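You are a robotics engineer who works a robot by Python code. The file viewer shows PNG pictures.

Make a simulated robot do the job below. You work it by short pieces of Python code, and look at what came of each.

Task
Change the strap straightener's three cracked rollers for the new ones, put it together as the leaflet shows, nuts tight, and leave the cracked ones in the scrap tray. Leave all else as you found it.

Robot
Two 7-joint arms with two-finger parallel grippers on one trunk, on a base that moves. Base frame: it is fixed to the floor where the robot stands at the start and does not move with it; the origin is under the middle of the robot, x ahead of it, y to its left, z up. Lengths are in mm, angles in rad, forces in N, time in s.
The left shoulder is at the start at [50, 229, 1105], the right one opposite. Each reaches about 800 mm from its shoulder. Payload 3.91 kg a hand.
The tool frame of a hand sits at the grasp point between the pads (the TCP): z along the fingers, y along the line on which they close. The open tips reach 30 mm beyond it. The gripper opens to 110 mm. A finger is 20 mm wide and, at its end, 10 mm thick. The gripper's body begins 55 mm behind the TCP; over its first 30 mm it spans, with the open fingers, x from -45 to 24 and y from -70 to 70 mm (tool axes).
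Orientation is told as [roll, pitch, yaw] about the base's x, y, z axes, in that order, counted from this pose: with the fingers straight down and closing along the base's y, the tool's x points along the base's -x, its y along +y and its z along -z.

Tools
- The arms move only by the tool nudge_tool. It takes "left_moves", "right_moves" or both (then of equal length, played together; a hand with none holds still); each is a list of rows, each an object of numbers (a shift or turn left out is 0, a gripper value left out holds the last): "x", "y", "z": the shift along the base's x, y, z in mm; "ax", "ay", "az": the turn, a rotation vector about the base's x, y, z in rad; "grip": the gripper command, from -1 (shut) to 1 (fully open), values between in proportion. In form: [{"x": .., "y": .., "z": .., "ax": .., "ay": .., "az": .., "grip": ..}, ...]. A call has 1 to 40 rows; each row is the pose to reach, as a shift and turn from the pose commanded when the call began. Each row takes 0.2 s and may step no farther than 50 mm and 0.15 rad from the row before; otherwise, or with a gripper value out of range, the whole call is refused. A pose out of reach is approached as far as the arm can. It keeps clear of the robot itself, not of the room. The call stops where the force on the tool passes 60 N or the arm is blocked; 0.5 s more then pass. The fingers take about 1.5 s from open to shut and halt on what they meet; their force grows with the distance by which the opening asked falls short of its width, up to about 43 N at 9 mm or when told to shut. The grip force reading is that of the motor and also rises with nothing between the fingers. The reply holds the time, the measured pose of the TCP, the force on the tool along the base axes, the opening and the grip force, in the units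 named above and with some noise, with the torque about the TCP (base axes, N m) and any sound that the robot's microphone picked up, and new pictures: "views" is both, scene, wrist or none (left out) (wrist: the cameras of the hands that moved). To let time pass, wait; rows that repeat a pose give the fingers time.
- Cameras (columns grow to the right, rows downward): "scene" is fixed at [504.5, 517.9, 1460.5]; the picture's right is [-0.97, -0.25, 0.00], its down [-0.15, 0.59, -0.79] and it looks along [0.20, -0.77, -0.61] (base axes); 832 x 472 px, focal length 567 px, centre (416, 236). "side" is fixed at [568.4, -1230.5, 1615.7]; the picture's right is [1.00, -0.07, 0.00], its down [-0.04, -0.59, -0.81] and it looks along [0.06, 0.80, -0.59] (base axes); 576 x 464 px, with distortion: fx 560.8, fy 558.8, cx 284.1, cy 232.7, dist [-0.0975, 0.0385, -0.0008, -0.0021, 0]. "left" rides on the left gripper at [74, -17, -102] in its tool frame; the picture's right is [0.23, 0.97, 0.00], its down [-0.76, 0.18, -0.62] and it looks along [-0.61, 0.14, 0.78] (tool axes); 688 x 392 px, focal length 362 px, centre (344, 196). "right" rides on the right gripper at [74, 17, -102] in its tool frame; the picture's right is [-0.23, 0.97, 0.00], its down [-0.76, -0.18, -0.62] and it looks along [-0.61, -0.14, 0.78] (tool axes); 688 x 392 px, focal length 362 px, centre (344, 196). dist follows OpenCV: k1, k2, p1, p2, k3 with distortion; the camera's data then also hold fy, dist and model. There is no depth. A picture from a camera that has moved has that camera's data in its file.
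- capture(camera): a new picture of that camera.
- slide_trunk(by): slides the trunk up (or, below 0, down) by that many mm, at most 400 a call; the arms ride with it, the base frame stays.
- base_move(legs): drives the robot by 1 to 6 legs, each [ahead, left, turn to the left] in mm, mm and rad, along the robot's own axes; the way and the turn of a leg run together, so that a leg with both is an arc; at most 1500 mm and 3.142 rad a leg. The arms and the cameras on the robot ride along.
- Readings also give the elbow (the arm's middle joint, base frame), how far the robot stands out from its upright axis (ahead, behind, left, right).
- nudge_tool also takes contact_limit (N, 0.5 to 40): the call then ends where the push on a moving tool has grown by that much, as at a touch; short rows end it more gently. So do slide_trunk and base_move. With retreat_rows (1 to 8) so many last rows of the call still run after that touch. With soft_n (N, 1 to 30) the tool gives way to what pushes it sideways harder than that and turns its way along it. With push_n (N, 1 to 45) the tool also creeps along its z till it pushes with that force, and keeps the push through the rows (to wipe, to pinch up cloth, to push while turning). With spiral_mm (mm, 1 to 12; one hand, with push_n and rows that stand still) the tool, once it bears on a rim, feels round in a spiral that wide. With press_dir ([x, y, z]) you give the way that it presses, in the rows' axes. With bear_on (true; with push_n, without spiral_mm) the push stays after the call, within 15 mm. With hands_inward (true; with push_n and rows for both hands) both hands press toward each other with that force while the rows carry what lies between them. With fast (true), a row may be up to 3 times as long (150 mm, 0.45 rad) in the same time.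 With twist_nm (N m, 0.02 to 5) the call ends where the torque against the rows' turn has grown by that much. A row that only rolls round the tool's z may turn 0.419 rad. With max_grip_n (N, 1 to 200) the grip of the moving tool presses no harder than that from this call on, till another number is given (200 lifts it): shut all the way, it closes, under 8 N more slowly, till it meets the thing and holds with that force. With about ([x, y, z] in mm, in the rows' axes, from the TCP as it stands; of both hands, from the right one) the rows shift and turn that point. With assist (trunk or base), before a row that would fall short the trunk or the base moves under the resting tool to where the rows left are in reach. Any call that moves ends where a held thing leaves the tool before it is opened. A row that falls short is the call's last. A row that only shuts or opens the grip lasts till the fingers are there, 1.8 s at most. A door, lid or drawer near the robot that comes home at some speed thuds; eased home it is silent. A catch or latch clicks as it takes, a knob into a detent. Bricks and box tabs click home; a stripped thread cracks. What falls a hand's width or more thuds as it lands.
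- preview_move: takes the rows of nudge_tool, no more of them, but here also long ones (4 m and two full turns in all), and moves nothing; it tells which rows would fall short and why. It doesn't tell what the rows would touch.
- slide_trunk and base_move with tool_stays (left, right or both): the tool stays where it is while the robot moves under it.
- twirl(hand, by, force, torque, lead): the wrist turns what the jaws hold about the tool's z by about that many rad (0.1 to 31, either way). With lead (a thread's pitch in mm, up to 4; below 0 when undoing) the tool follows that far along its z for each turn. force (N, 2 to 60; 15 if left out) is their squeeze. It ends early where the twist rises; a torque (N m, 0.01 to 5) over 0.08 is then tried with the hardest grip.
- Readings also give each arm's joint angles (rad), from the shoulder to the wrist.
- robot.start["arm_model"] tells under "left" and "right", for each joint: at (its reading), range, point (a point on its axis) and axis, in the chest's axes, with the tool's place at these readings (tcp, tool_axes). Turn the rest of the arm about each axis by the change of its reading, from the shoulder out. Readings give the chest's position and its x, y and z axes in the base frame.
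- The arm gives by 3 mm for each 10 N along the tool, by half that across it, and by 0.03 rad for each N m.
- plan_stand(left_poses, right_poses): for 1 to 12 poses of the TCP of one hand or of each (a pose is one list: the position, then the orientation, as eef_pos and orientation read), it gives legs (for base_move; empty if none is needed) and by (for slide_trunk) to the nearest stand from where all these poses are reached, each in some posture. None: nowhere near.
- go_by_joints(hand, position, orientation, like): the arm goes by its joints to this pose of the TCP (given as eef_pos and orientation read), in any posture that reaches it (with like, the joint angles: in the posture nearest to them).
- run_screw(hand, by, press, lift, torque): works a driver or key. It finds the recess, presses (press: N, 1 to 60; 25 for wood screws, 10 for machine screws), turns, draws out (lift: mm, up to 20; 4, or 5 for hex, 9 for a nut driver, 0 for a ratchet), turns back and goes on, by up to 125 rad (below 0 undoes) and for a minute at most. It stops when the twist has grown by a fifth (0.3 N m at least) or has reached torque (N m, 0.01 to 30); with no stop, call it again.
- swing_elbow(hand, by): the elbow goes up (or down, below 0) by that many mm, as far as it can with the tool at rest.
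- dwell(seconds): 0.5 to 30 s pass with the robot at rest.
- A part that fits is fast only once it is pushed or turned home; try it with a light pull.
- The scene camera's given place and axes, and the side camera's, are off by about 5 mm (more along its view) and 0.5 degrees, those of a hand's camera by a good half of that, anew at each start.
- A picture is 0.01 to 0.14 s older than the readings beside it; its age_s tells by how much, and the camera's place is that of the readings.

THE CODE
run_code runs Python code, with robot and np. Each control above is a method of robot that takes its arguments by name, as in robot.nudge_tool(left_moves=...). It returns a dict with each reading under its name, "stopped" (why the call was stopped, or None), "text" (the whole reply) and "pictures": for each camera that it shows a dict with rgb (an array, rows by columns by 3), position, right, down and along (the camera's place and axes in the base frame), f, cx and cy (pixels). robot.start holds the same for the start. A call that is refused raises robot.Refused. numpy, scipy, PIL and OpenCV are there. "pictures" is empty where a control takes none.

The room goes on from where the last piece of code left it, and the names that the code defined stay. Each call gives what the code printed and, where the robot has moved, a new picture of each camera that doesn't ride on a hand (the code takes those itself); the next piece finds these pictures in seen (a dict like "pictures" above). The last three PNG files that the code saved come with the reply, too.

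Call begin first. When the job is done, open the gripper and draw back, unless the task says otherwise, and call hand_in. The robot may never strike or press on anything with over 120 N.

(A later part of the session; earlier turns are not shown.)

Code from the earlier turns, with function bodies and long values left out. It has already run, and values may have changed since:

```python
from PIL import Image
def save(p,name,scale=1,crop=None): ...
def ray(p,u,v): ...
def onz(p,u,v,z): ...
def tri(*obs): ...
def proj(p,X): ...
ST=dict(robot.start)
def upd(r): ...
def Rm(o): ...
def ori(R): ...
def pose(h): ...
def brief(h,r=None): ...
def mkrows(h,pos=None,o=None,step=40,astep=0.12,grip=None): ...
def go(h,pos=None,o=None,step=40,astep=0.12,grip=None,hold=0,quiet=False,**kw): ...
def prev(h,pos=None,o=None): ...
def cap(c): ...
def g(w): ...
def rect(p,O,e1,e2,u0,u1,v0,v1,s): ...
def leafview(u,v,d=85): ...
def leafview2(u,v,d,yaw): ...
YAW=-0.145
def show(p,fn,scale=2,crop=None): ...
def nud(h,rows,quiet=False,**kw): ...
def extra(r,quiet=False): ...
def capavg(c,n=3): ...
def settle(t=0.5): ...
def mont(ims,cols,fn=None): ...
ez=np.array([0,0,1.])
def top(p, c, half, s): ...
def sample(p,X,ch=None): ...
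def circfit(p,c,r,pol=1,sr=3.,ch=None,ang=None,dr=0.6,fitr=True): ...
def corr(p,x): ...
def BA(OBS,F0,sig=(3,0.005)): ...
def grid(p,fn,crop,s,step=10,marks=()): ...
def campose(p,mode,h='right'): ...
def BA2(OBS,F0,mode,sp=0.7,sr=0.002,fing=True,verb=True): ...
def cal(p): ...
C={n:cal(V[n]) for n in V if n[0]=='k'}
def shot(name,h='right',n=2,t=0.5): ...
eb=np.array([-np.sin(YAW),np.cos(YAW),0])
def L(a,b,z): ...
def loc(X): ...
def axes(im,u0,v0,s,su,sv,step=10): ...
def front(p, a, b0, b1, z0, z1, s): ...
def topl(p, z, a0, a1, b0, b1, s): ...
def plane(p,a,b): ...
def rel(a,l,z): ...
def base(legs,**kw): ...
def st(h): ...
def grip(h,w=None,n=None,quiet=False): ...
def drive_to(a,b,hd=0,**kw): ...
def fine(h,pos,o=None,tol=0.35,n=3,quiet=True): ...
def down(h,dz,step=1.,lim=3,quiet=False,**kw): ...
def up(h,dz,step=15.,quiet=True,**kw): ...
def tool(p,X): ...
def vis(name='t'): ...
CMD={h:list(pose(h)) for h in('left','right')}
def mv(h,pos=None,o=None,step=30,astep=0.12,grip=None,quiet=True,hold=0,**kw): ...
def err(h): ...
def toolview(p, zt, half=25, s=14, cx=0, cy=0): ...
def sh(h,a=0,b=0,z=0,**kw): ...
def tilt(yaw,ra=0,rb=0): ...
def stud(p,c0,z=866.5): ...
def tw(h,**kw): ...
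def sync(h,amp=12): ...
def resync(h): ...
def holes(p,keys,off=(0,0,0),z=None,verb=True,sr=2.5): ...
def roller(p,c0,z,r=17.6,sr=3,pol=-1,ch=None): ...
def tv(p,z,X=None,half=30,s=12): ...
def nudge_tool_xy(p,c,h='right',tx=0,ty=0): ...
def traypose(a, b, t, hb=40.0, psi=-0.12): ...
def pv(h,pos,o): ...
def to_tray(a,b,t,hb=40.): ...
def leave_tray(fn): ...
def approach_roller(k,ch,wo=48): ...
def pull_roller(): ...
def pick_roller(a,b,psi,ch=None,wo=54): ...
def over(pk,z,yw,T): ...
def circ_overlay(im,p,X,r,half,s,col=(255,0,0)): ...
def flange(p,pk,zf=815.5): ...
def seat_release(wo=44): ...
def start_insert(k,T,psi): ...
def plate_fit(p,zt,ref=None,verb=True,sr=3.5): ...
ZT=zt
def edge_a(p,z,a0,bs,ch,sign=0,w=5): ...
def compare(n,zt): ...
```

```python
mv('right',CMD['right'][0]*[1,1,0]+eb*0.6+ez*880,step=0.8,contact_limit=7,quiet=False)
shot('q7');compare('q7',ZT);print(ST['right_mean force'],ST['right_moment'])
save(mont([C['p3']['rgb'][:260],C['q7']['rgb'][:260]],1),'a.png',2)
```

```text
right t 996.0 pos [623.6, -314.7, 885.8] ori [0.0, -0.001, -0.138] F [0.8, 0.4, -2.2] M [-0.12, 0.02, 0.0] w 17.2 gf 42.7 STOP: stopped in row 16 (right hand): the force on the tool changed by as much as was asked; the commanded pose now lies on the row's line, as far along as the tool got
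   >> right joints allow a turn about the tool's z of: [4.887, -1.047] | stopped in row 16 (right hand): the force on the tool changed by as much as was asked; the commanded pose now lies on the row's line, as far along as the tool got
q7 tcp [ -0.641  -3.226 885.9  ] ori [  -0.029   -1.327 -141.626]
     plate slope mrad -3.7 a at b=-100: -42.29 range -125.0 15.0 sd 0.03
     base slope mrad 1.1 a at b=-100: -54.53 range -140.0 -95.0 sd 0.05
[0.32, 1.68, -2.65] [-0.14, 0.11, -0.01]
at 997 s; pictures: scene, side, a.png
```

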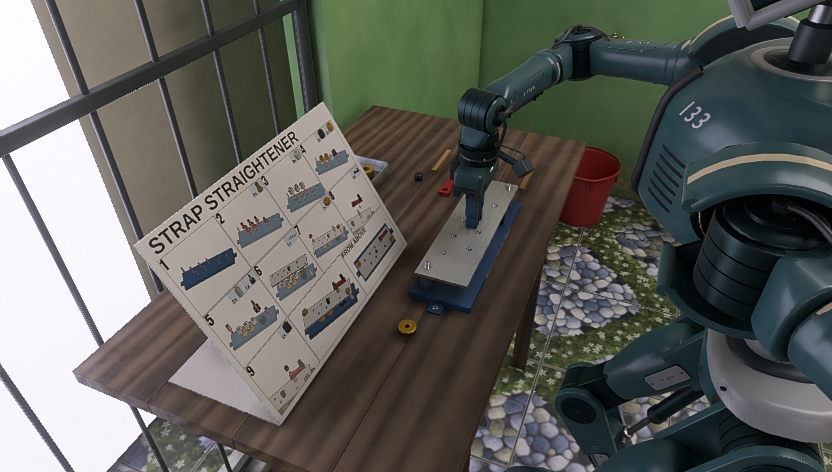

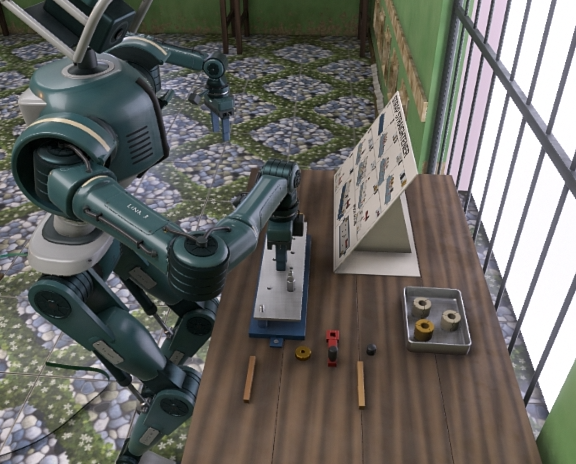

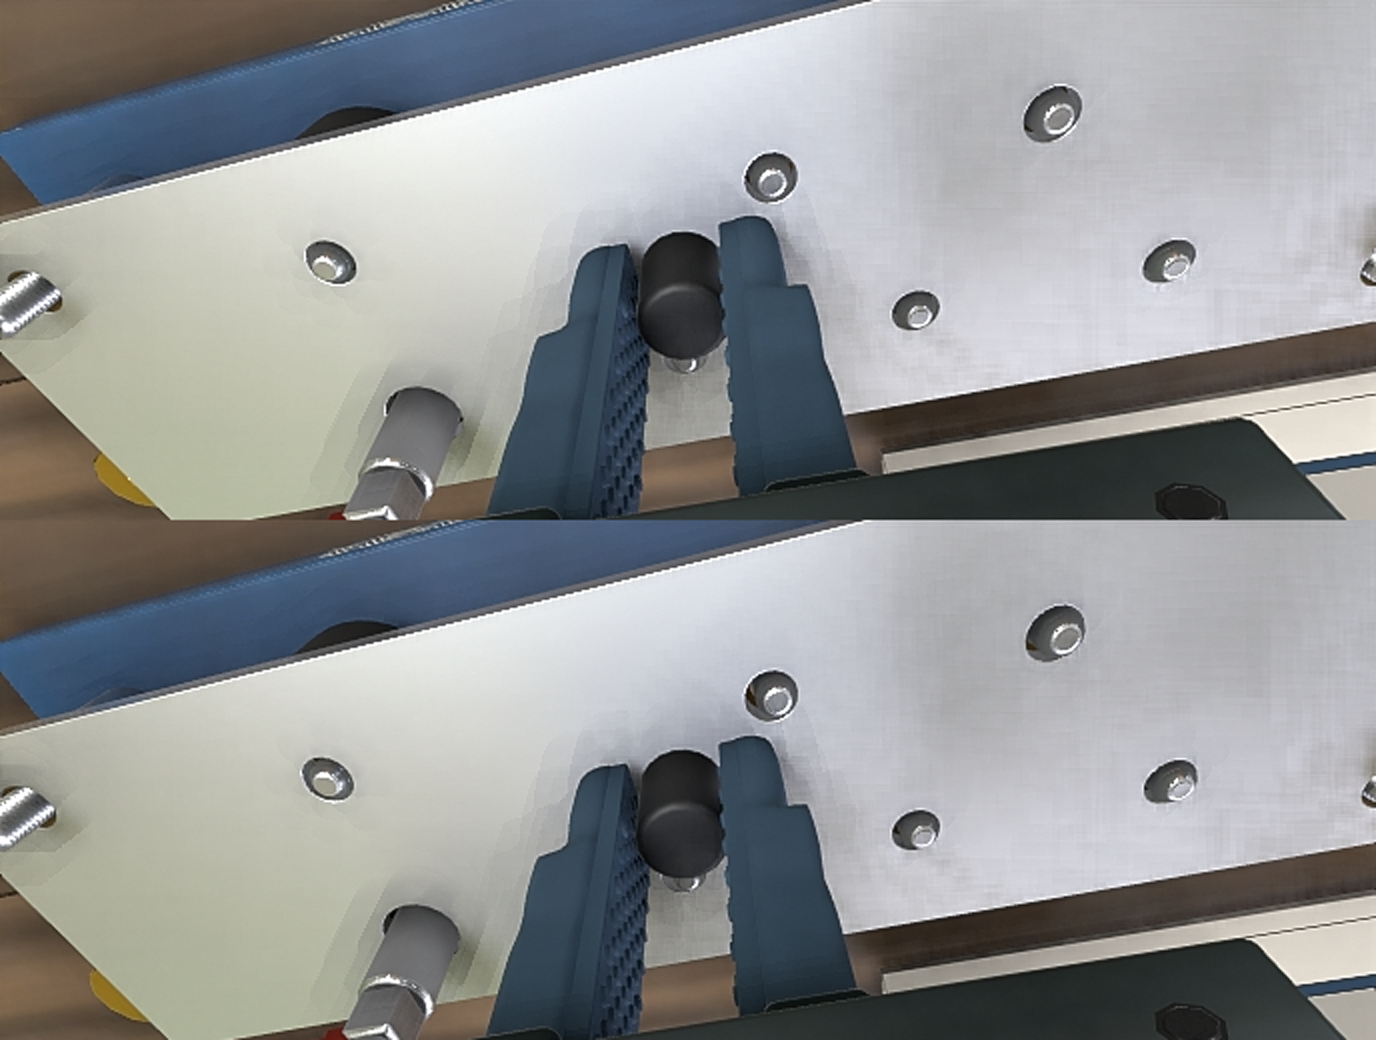

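```python
sh('right',b=1.0,z=-1.5);p=shot('q8');print(loc(p['tcp']),ST['right_mean force'],ST['right_moment'])
grip('right',30);p=shot('q9');save(mont([C['p3']['rgb'][:260],C['q9']['rgb'][:260]],1),'b.png',2)
sh('right',z=30,step=5,contact_limit=4);sh('right',z=45)
sync('right')
mv('right',L(23.5,242,950),[0,0,YAW-0.5],grip=g(48));mv('right',L(23.5,242,870),step=20)
p=shot('t');c,r,s=circfit(p,L(23.5,242,814),4.1,1,sr=4);print(loc(c),r,s,tool(p,c))
Image.fromarray(tv(p,814,c,25,14)).save('a.png')
```

```text
[ -0.739  -3.241 885.8  ] [-0.4, 0.95, 1.11] [-0.07, 0.04, 0.0]
right t 999.4 pos [624.1, -314.7, 884.0] ori [0.0, -0.001, -0.14] F [0.2, 0.6, 0.3] M [-0.03, 0.0, 0.0] w 30.2 gf 0.1 STOP: None
   >> right joints allow a turn about the tool's z of: [4.887, -1.047]
sync [ 0.251  0.355 -1.007  1.229 -2.025  3.536] [1.219 0.791 0.467 0.711 0.466 0.943]
[ 24.335 241.546 814.   ] 4.0532598573978476 8.210228729934258 [-2.367 -0.61  56.108]
at 1013 s; pictures: scene, side, b.png, a.png
```

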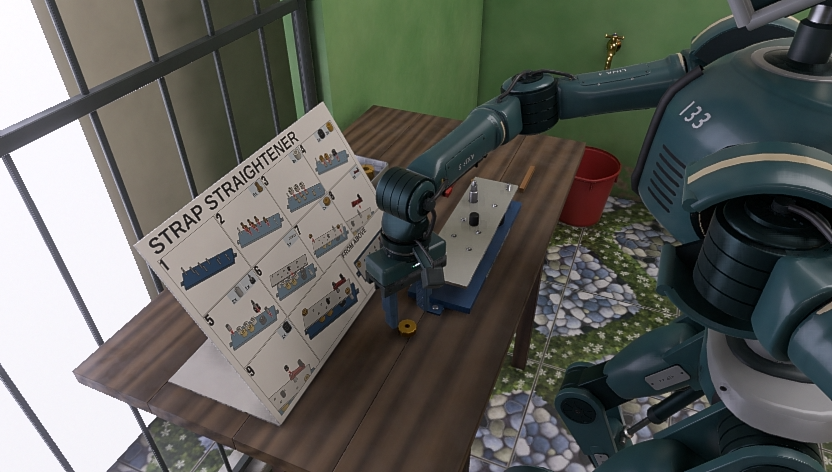

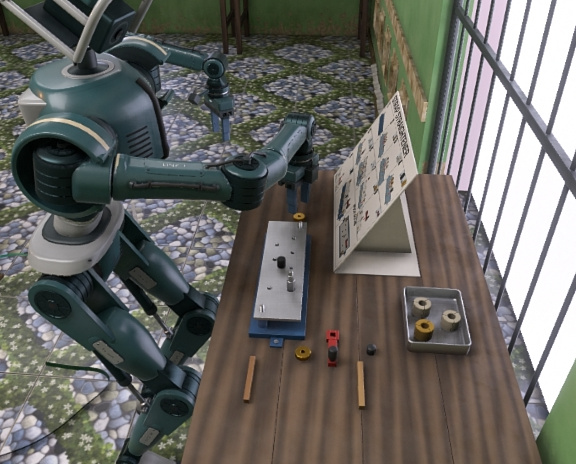

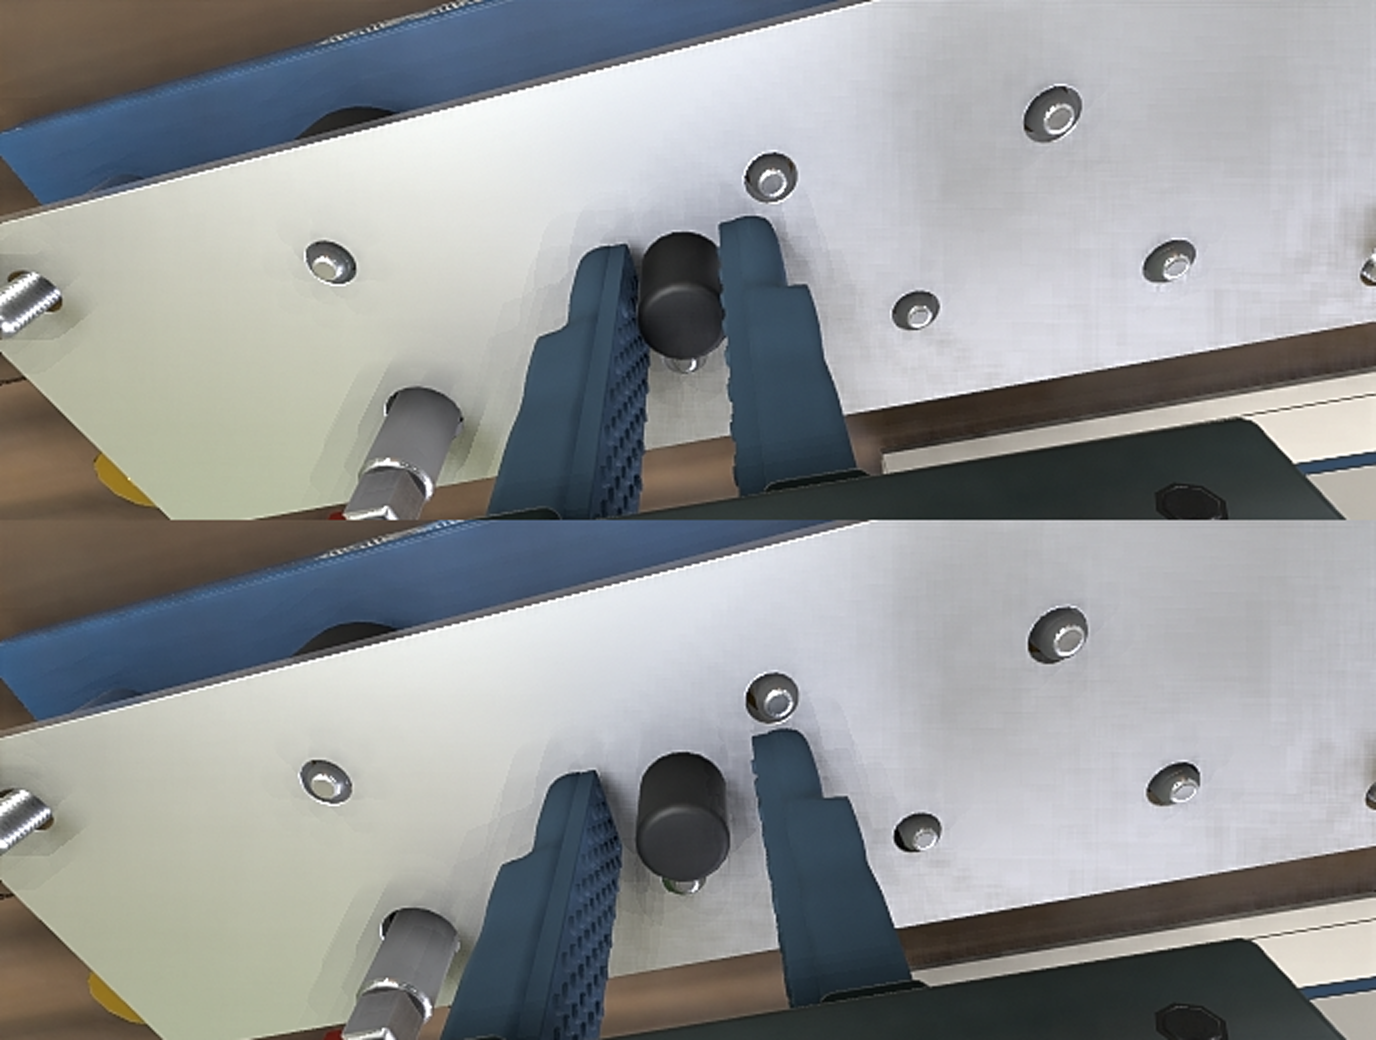

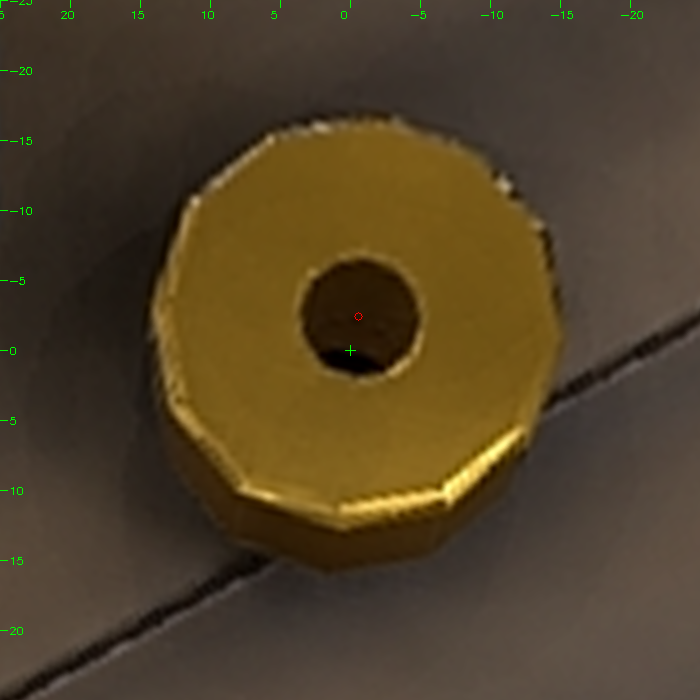

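```python
def pick_nut(c):
    p=C['t'];nudge_tool_xy(p,c);sh('right',z=-25,step=5);mv('right',CMD['right'][0]*[1,1,0]+ez*833.5,step=2,contact_limit=4)
    for i in range(3):
        p=shot('t');c,r,s=circfit(p,c,4.1,1,sr=3);print(loc(c),round(r,2),round(s,1),tool(p,c),loc(p['tcp']),ori(p['R'])*1000)
        if np.linalg.norm(tool(p,c)[:2])<0.9 or i==2: break
        nudge_tool_xy(p,c)
    grip('right',None,25);p=shot('h0');c,r,s=circfit(p,c,4.1,1,sr=3);T=tool(p,c);print('held bore',T,r,s,ori(p['R'])*1000)
    sh('right',z=20,step=5);sh('right',z=95,step=25);p=shot('h1')
    mont([grid(C[n],None,(280,80,400,200),5,20,marks=[proj(C[n],C[n]['tcp']+C[n]['R']@T)]) for n in('h0','h1')],2,'a.png')
    return T
T=pick_nut(c)
```

```text
[ 24.413 241.336 814.   ] 4.07 8.6 [-0.415  2.458 20.098] [ 22.846 239.414 834.1  ] [  -0.951   -1.642 -647.024]
[ 24.519 241.077 814.   ] 4.02 8.5 [ 0.942 -1.81  19.697] [ 26.175 242.224 833.7  ] [   0.337   -2.277 -648.378]
[ 25.813 240.922 814.   ] 4.06 8.0 [ 0.042  0.353 20.6  ] [ 25.6   240.624 834.6  ] [   0.501   -4.138 -646.519]
right t 1020.8 pos [685.1, -77.5, 834.6] ori [-0.001, -0.002, -0.647] F [0.0, -0.6, 1.0] M [0.05, 0.0, 0.0] w 28.8 gf 24.8 STOP: None
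   >> right joints allow a turn about the tool's z of: [4.538, -1.571]
held bore [ 0.046 -0.13  20.6  ] 4.056427465137539 7.428798694735011 [   0.615   -4.008 -646.286]
at 1024 s; pictures: scene, side, a.png
```

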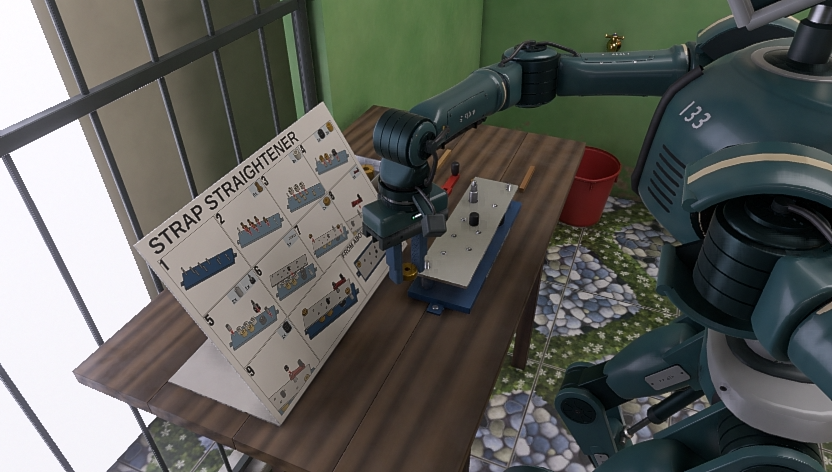

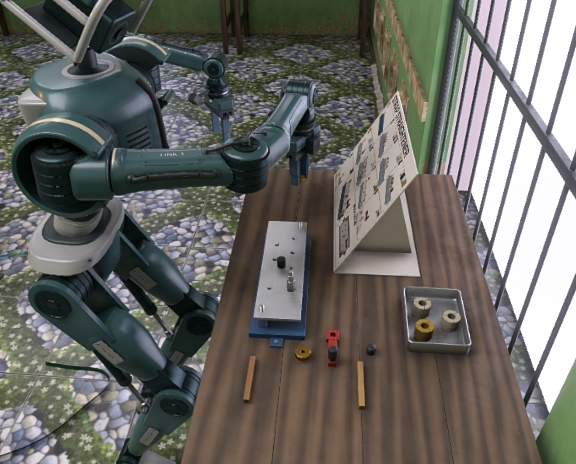

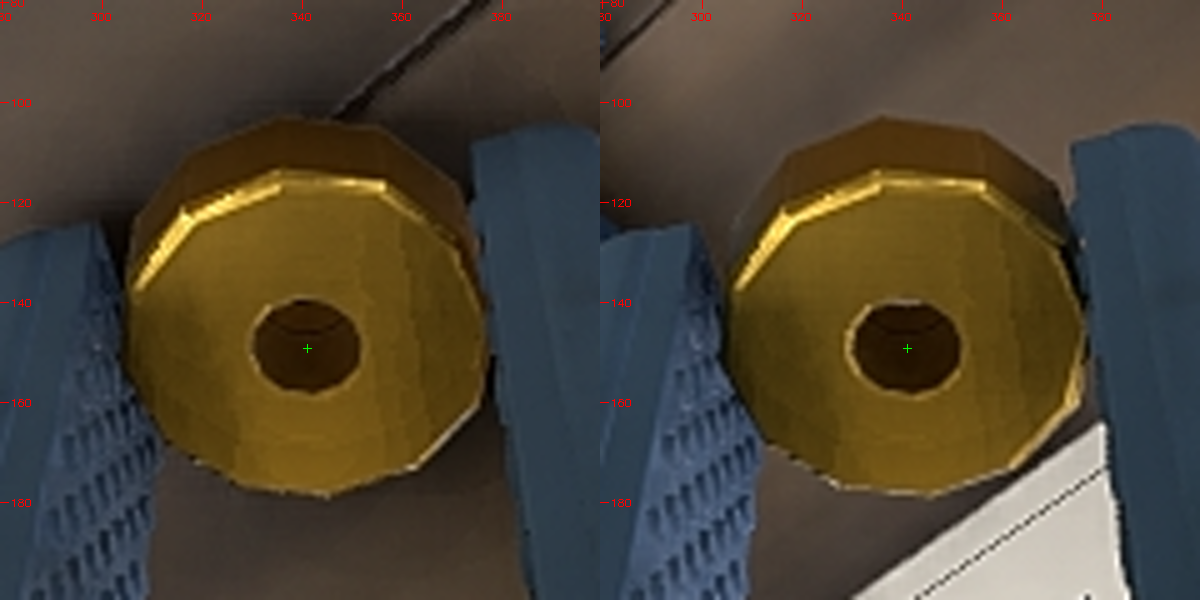

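```python
SA=L(32.3,141.4,0)
mv('right',over(SA,945,YAW,T),[0,0,YAW]);mv('right',over(SA,938,YAW,T),step=2)
p=shot('u0');cs,r,s=circfit(p,SA+ez*865.5,3.0,0,sr=3);print('stud',loc(cs),r,s,tool(p,cs))
H=holes(p,['W1','Y1','W2'])
mont([tv(p,865.5,cs,15,24),grid(p,None,(200,0,440,200),3,20,marks=[proj(p,cs)]+[proj(p,x) for x in H.values()])],2,'a.png');
```

```text
stud [ 29.272 140.197 865.5  ] 3.13341310231029 5.716406744030895 [ 2.481 -0.664 73.494]
   W1 [ 20.624  94.785 851.957] 5.0 12.8 tool [ 10.614 -46.21   86.903]
   Y1 [-16.707  68.157 851.659] 5.12 13.9 tool [ 47.624 -73.283  87.056]
   W2 [ 20.781  42.226 852.086] 5.01 12.2 tool [  9.829 -98.763  86.64 ]
at 1027 s; pictures: scene, side, a.png
```

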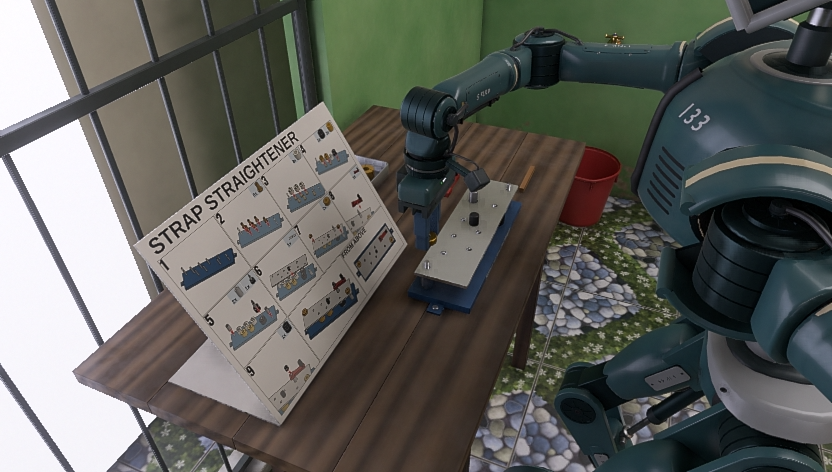

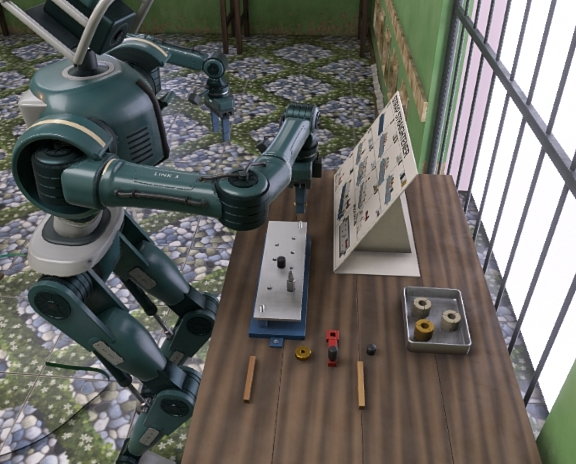

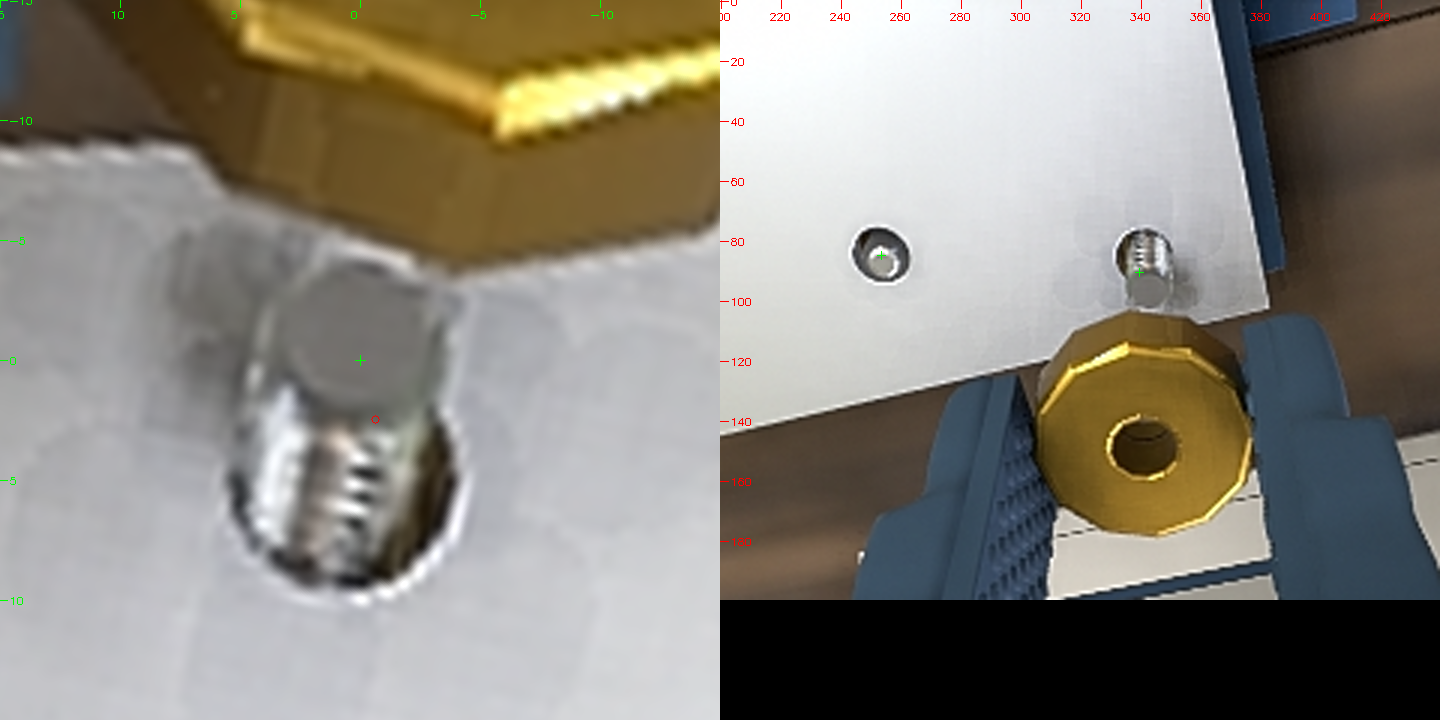

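```python
def ref_err(key,want,name='t'):
    p=shot(name);X=p['tcp']+p['R']@np.array([want[0],want[1],p['tcp'][2]-852]);X[2]=852
    c,r,s=circfit(p,X,5.05,1,sr=3.5);t=tool(p,c);print('ref',key,'off',t[:2]-want,round(r,2),round(s,1),'tcp',loc(p['tcp']),ori(p['R'])*1000,ST['right_mean force']);return p,c,t[:2]-want
WA=T[:2]+np.array([11.5,-46.3])
sh('right',z=-25,step=2.5);sh('right',z=-9,step=1,contact_limit=3)
p,c,e=ref_err('W1',WA)
```

```text
ref W1 off [-1.886  0.769] 5.01 12.0 tcp [ 30.437 140.371 903.6  ] [   3.423    0.54  -155.726] [-0.06, 0.0, -0.17]
at 1033 s; pictures: scene, side
```

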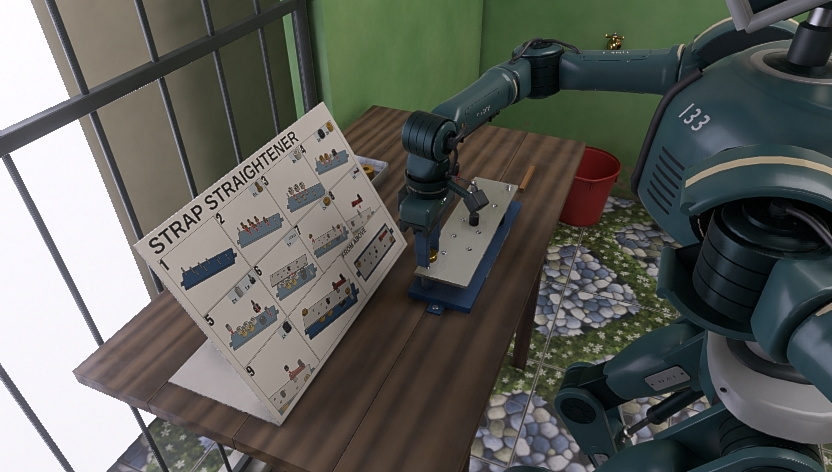

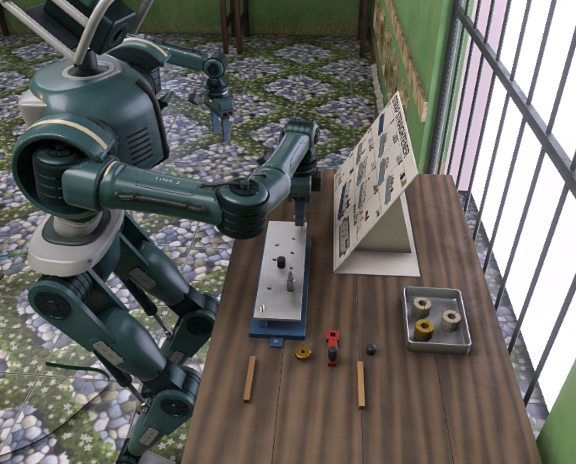

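```python
def servo(key,want,tol=0.6,n=5,gain=0.6):
    for i in range(n):
        p,c,e=ref_err(key,want)
        if np.linalg.norm(e)<tol: return True
        d=p['R']@np.array([e[0],e[1],0])*gain;d[2]=0;mv('right',CMD['right'][0]+d)
    return False
print(servo('W1',WA))
sh('right',z=-14,step=0.6,contact_limit=3,quiet=False)
p,c,e=ref_err('W1',WA,'u1');grid(p,'a.png',(200,40,440,220),5,20);
```

```text
ref W1 off [-1.826  0.782] 5.04 11.9 tcp [ 30.437 140.371 903.7  ] [   3.482    0.46  -155.729] [0.24, -0.06, -1.12]
ref W1 off [-0.912  0.446] 5.05 12.4 tcp [ 30.748 140.315 904.6  ] [   4.7    -1.94 -157.08] [0.07, -0.11, -0.56]
ref W1 off [0.981 0.205] 5.01 12.2 tcp [ 33.956 141.188 904.5  ] [   4.231   -0.329 -155.769] [0.3, -0.14, -0.52]
ref W1 off [-0.387 -0.312] 5.0 12.2 tcp [ 31.801 142.794 904.2  ] [   3.905   -2.242 -155.452] [0.37, 0.33, -0.71]
True
right t 1040.6 pos [677.4, -176.7, 892.9] ori [0.005, -0.004, -0.157] F [2.4, -0.1, -0.2] M [-0.01, 0.01, 0.01] w 28.8 gf 24.9 STOP: stopped in row 21 (right hand): the force on the tool changed by as much as was asked; the commanded pose now lies on the row's line, as far along as the tool got
   >> right joints allow a turn about the tool's z of: [4.887, -1.222] | stopped in row 21 (right hand): the force on the tool changed by as much as was asked; the commanded pose now lies on the row's line, as far along as the tool got
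ref W1 off [-0.224  0.025] 5.02 11.7 tcp [ 32.315 141.353 892.9  ] [   4.016   -2.084 -154.867] [2.6, 0.95, 0.26]
at 1041 s; pictures: scene, side, a.png
```

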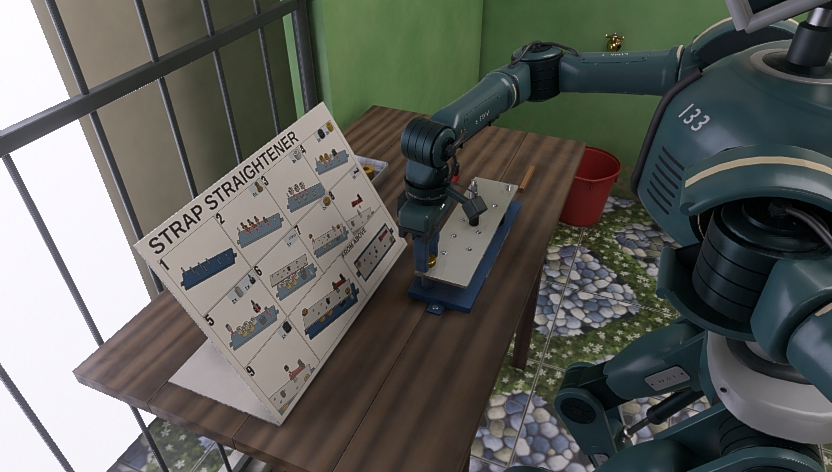

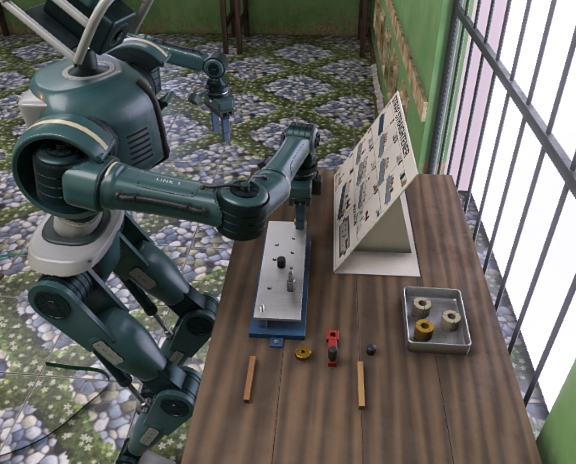

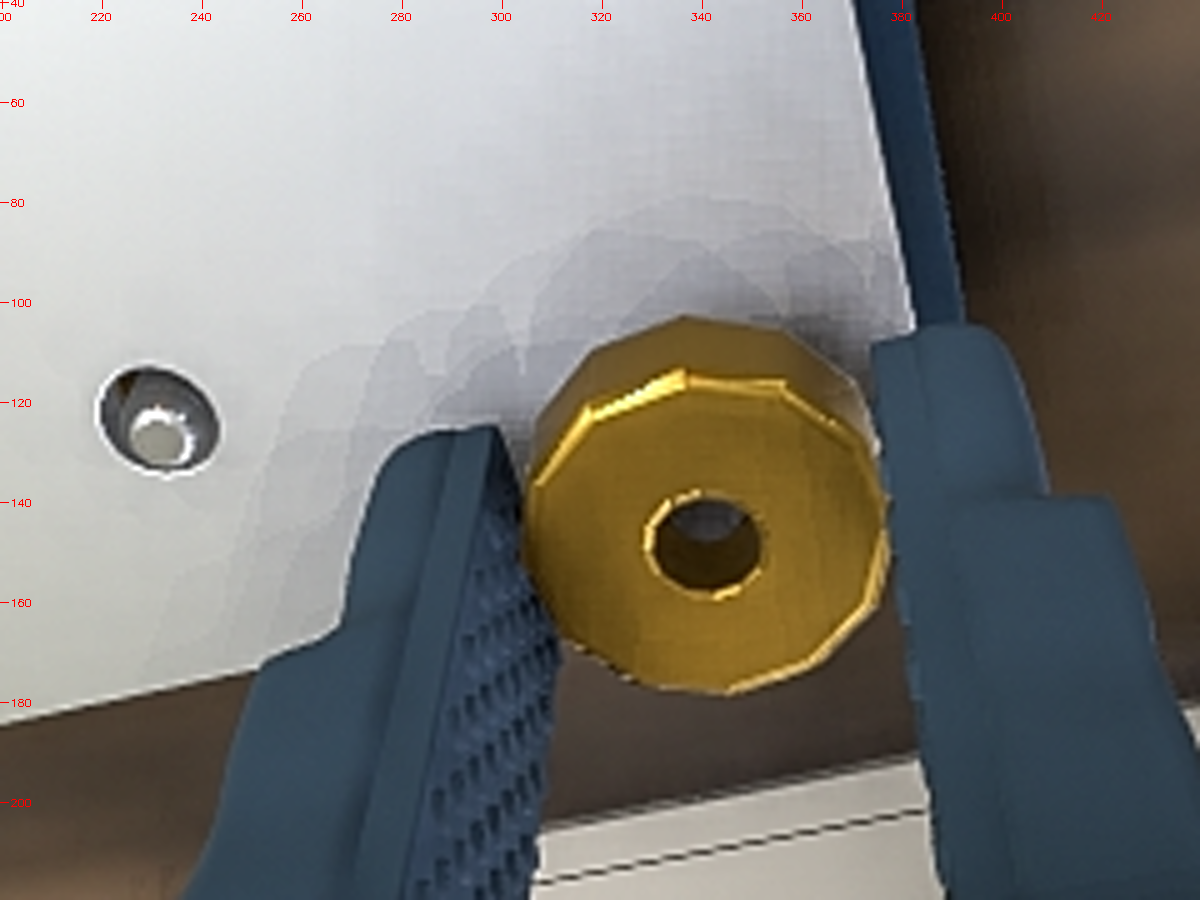

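```python
sh('right',a=0.5,b=0.2,z=-1.5);settle();print(loc(ST['right_eef_pos']),ST['right_mean force'])
r=tw('right',by=9.4,force=15,lead=1.25)
p=shot('u2');print(p['ori']);grid(p,'a.png',(240,60,440,220),5,20);
```

```text
[ 32.3   141.452 892.9  ] [2.24, 0.4, 1.8]
right t 1071.0 pos [678.8, -176.1, 891.9] ori [-0.001, -0.001, 3.011] F [0.8, 0.4, -0.8] M [0.01, -0.01, -0.02] w 45.3 gf 0.1 STOP: None
   >> fingers rolled: 9.407 | strokes: 4
local [ 33.599 142.248 891.9  ]
[-0.001 -0.001  3.011]
at 1072 s; pictures: scene, side, a.png
```

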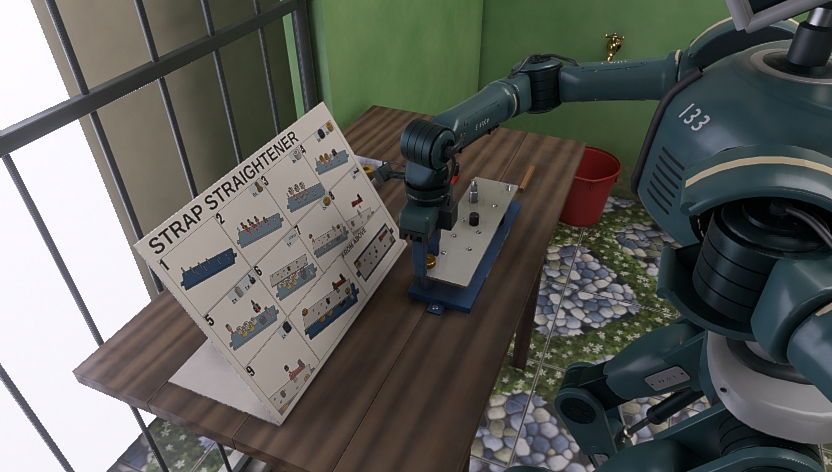

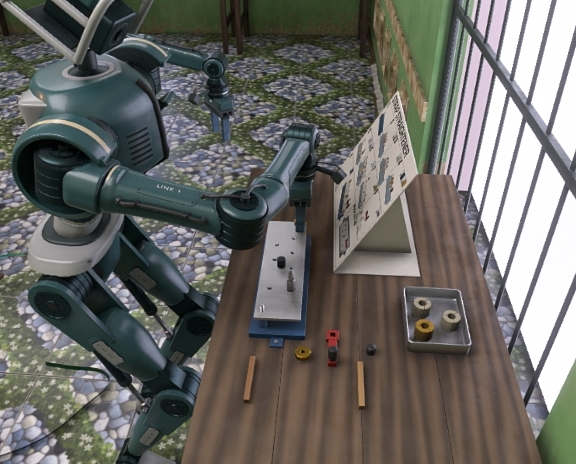

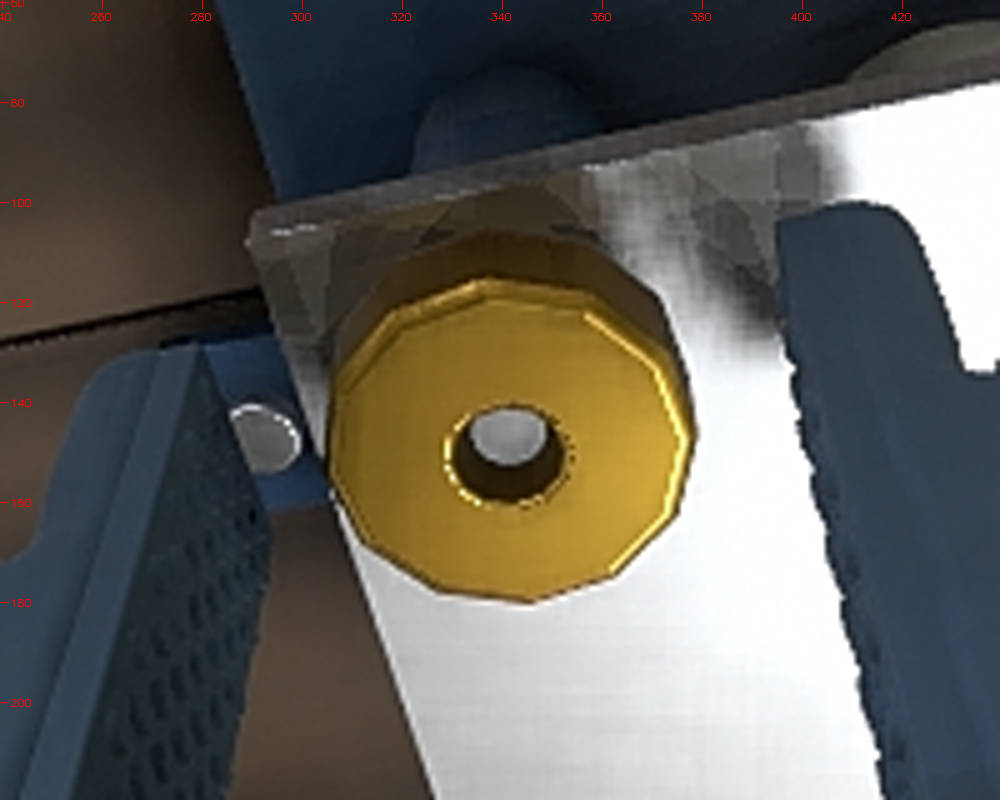

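```python
r=tw('right',by=14,force=15,lead=1.25)
p=shot('u3');print(p['ori']);grid(p,'a.png',(240,60,440,220),5,20);
```

```text
right t 1122.3 pos [675.6, -176.3, 887.3] ori [-0.011, 0.004, 1.566] F [-0.5, 0.3, 0.0] M [0.02, 0.0, 0.0] w 45.3 gf 0.1 STOP: None
   >> fingers rolled: 13.998 | strokes: 6
local [ 30.461 141.587 887.3  ]
[-0.011  0.004  1.566]
at 1123 s; pictures: scene, side, a.png
```

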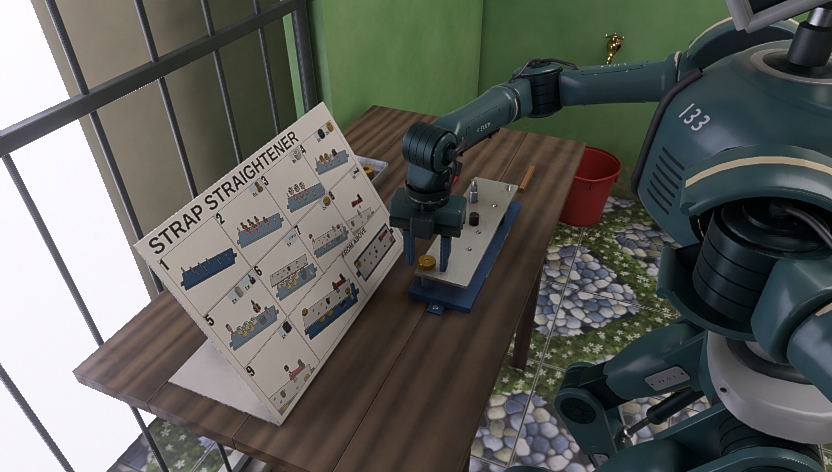

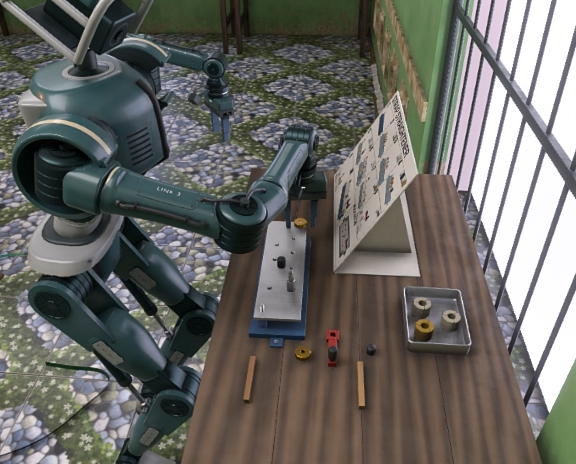

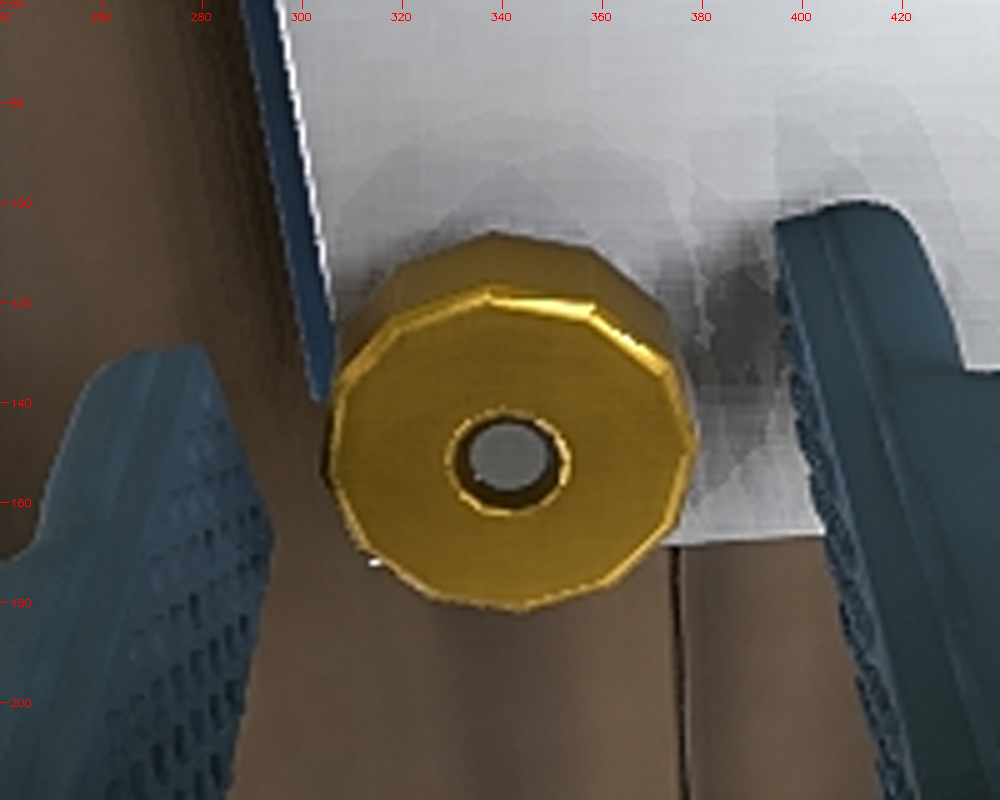

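```python
resync('right');mv('right',L(32.2,141.5,887),[0,0,1.566])
r=tw('right',by=12,force=20,lead=1.25)
print([ (k,v) for k,v in r.items() if not k.startswith(('left','right','pict','text','chest','trunk','robot','stands'))])
p=shot('u4');print(p['ori']);grid(p,'a.png',(240,60,440,220),5,20);
```

```text
right t 1156.0 pos [676.6, -175.6, 887.3] ori [-0.006, -0.005, 2.975] F [0.0, -0.7, -1.1] M [0.02, -0.04, 0.0] w 45.3 gf 0.1 STOP: it turns too hard, or the strokes slip, at about 0.35 N m
   >> fingers rolled: 3.822 | strokes: 4 | stopped: it turns too hard, or the strokes slip, at about 0.35 N m
local [ 31.35  142.424 887.3  ]
[('stopped', 'it turns too hard, or the strokes slip, at about 0.35 N m'), ('time', 1156.0), ('fingers rolled', 3.822), ('strokes', 4)]
[-0.004 -0.005  2.975]
at 1157 s; pictures: scene, side, a.png
```

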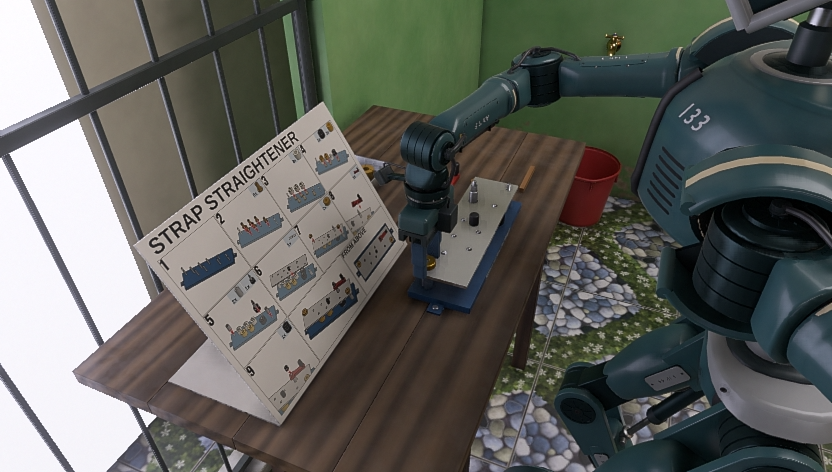

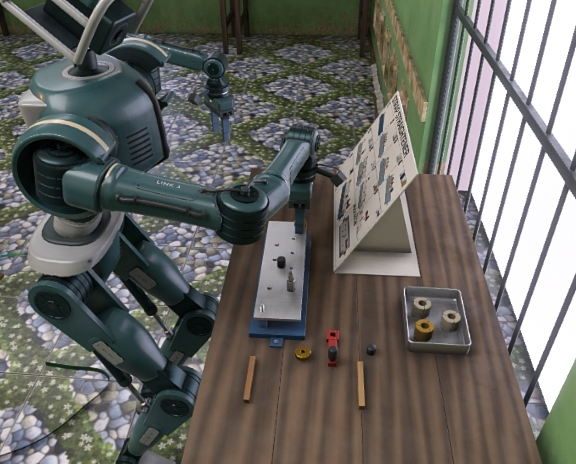

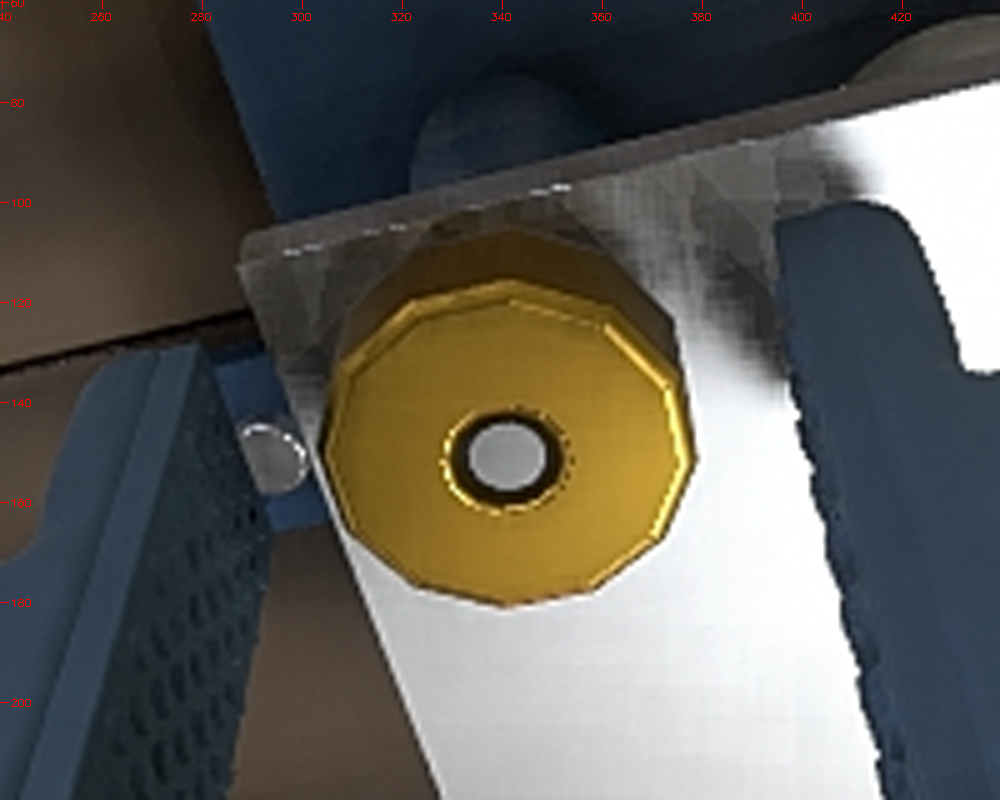

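```python
def snug(limit=0.6,nmax=16,d=0.025):
    resync('right');grip('right',None,200,quiet=True);p=shot('v0');print('F',ST['right_mean force'],'M',ST['right_moment'])
    y0=ori(p['R'])[2];m0=ST['right_moment'][2]
    for i in range(nmax):
        CMDo=ori(CMD['right'][1]);mv('right',None,[CMDo[0],CMDo[1],CMDo[2]-d]);settle()
        m=ST['right_moment'][2];print(i,'yaw',round((ST['right_orientation'][2]-y0+np.pi)%(2*np.pi)-np.pi,3),'Mz',m,'F',ST['right_mean force'],'w',ST['right_gripper_width'])
        if abs(m-m0)>=limit: break
    shot('v1')
    mont([grid(C[n],None,(280,80,400,200),5,20) for n in('v0','v1')],2,'a.png')
snug()
```

```text
F [0.31, -0.24, -0.24] M [0.03, 0.03, 0.0]
0 yaw -0.024 Mz 0.17 F [0.46, -2.74, 0.39] w 28.2
1 yaw -0.044 Mz 0.22 F [0.21, -0.93, 0.19] w 28.2
2 yaw -0.068 Mz 0.19 F [0.12, -0.23, 0.2] w 28.2
3 yaw -0.091 Mz 0.15 F [2.24, 1.13, 0.04] w 28.2
4 yaw -0.115 Mz 0.17 F [3.21, 1.46, 0.19] w 28.2
5 yaw -0.148 Mz 0.16 F [0.84, -2.19, 0.49] w 28.2
6 yaw -0.169 Mz 0.17 F [0.68, -0.42, 0.16] w 28.2
7 yaw -0.19 Mz 0.16 F [0.21, -0.08, 0.15] w 28.2
8 yaw -0.221 Mz 0.2 F [0.42, 0.1, 0.25] w 28.2
9 yaw -0.245 Mz 0.16 F [0.76, 0.29, -0.16] w 28.2
10 yaw -0.267 Mz 0.19 F [0.11, 0.05, -0.08] w 28.2
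11 yaw -0.292 Mz 0.19 F [3.1, 0.98, 2.3] w 28.2
12 yaw -0.319 Mz 0.23 F [0.64, 0.17, 2.97] w 28.2
13 yaw -0.339 Mz 0.22 F [0.7, 0.11, 0.01] w 28.2
14 yaw -0.37 Mz 0.22 F [0.12, 0.01, 0.01] w 28.2
15 yaw -0.391 Mz 0.22 F [2.45, 1.12, 0.29] w 28.2
at 1174 s; pictures: scene, side, a.png
```

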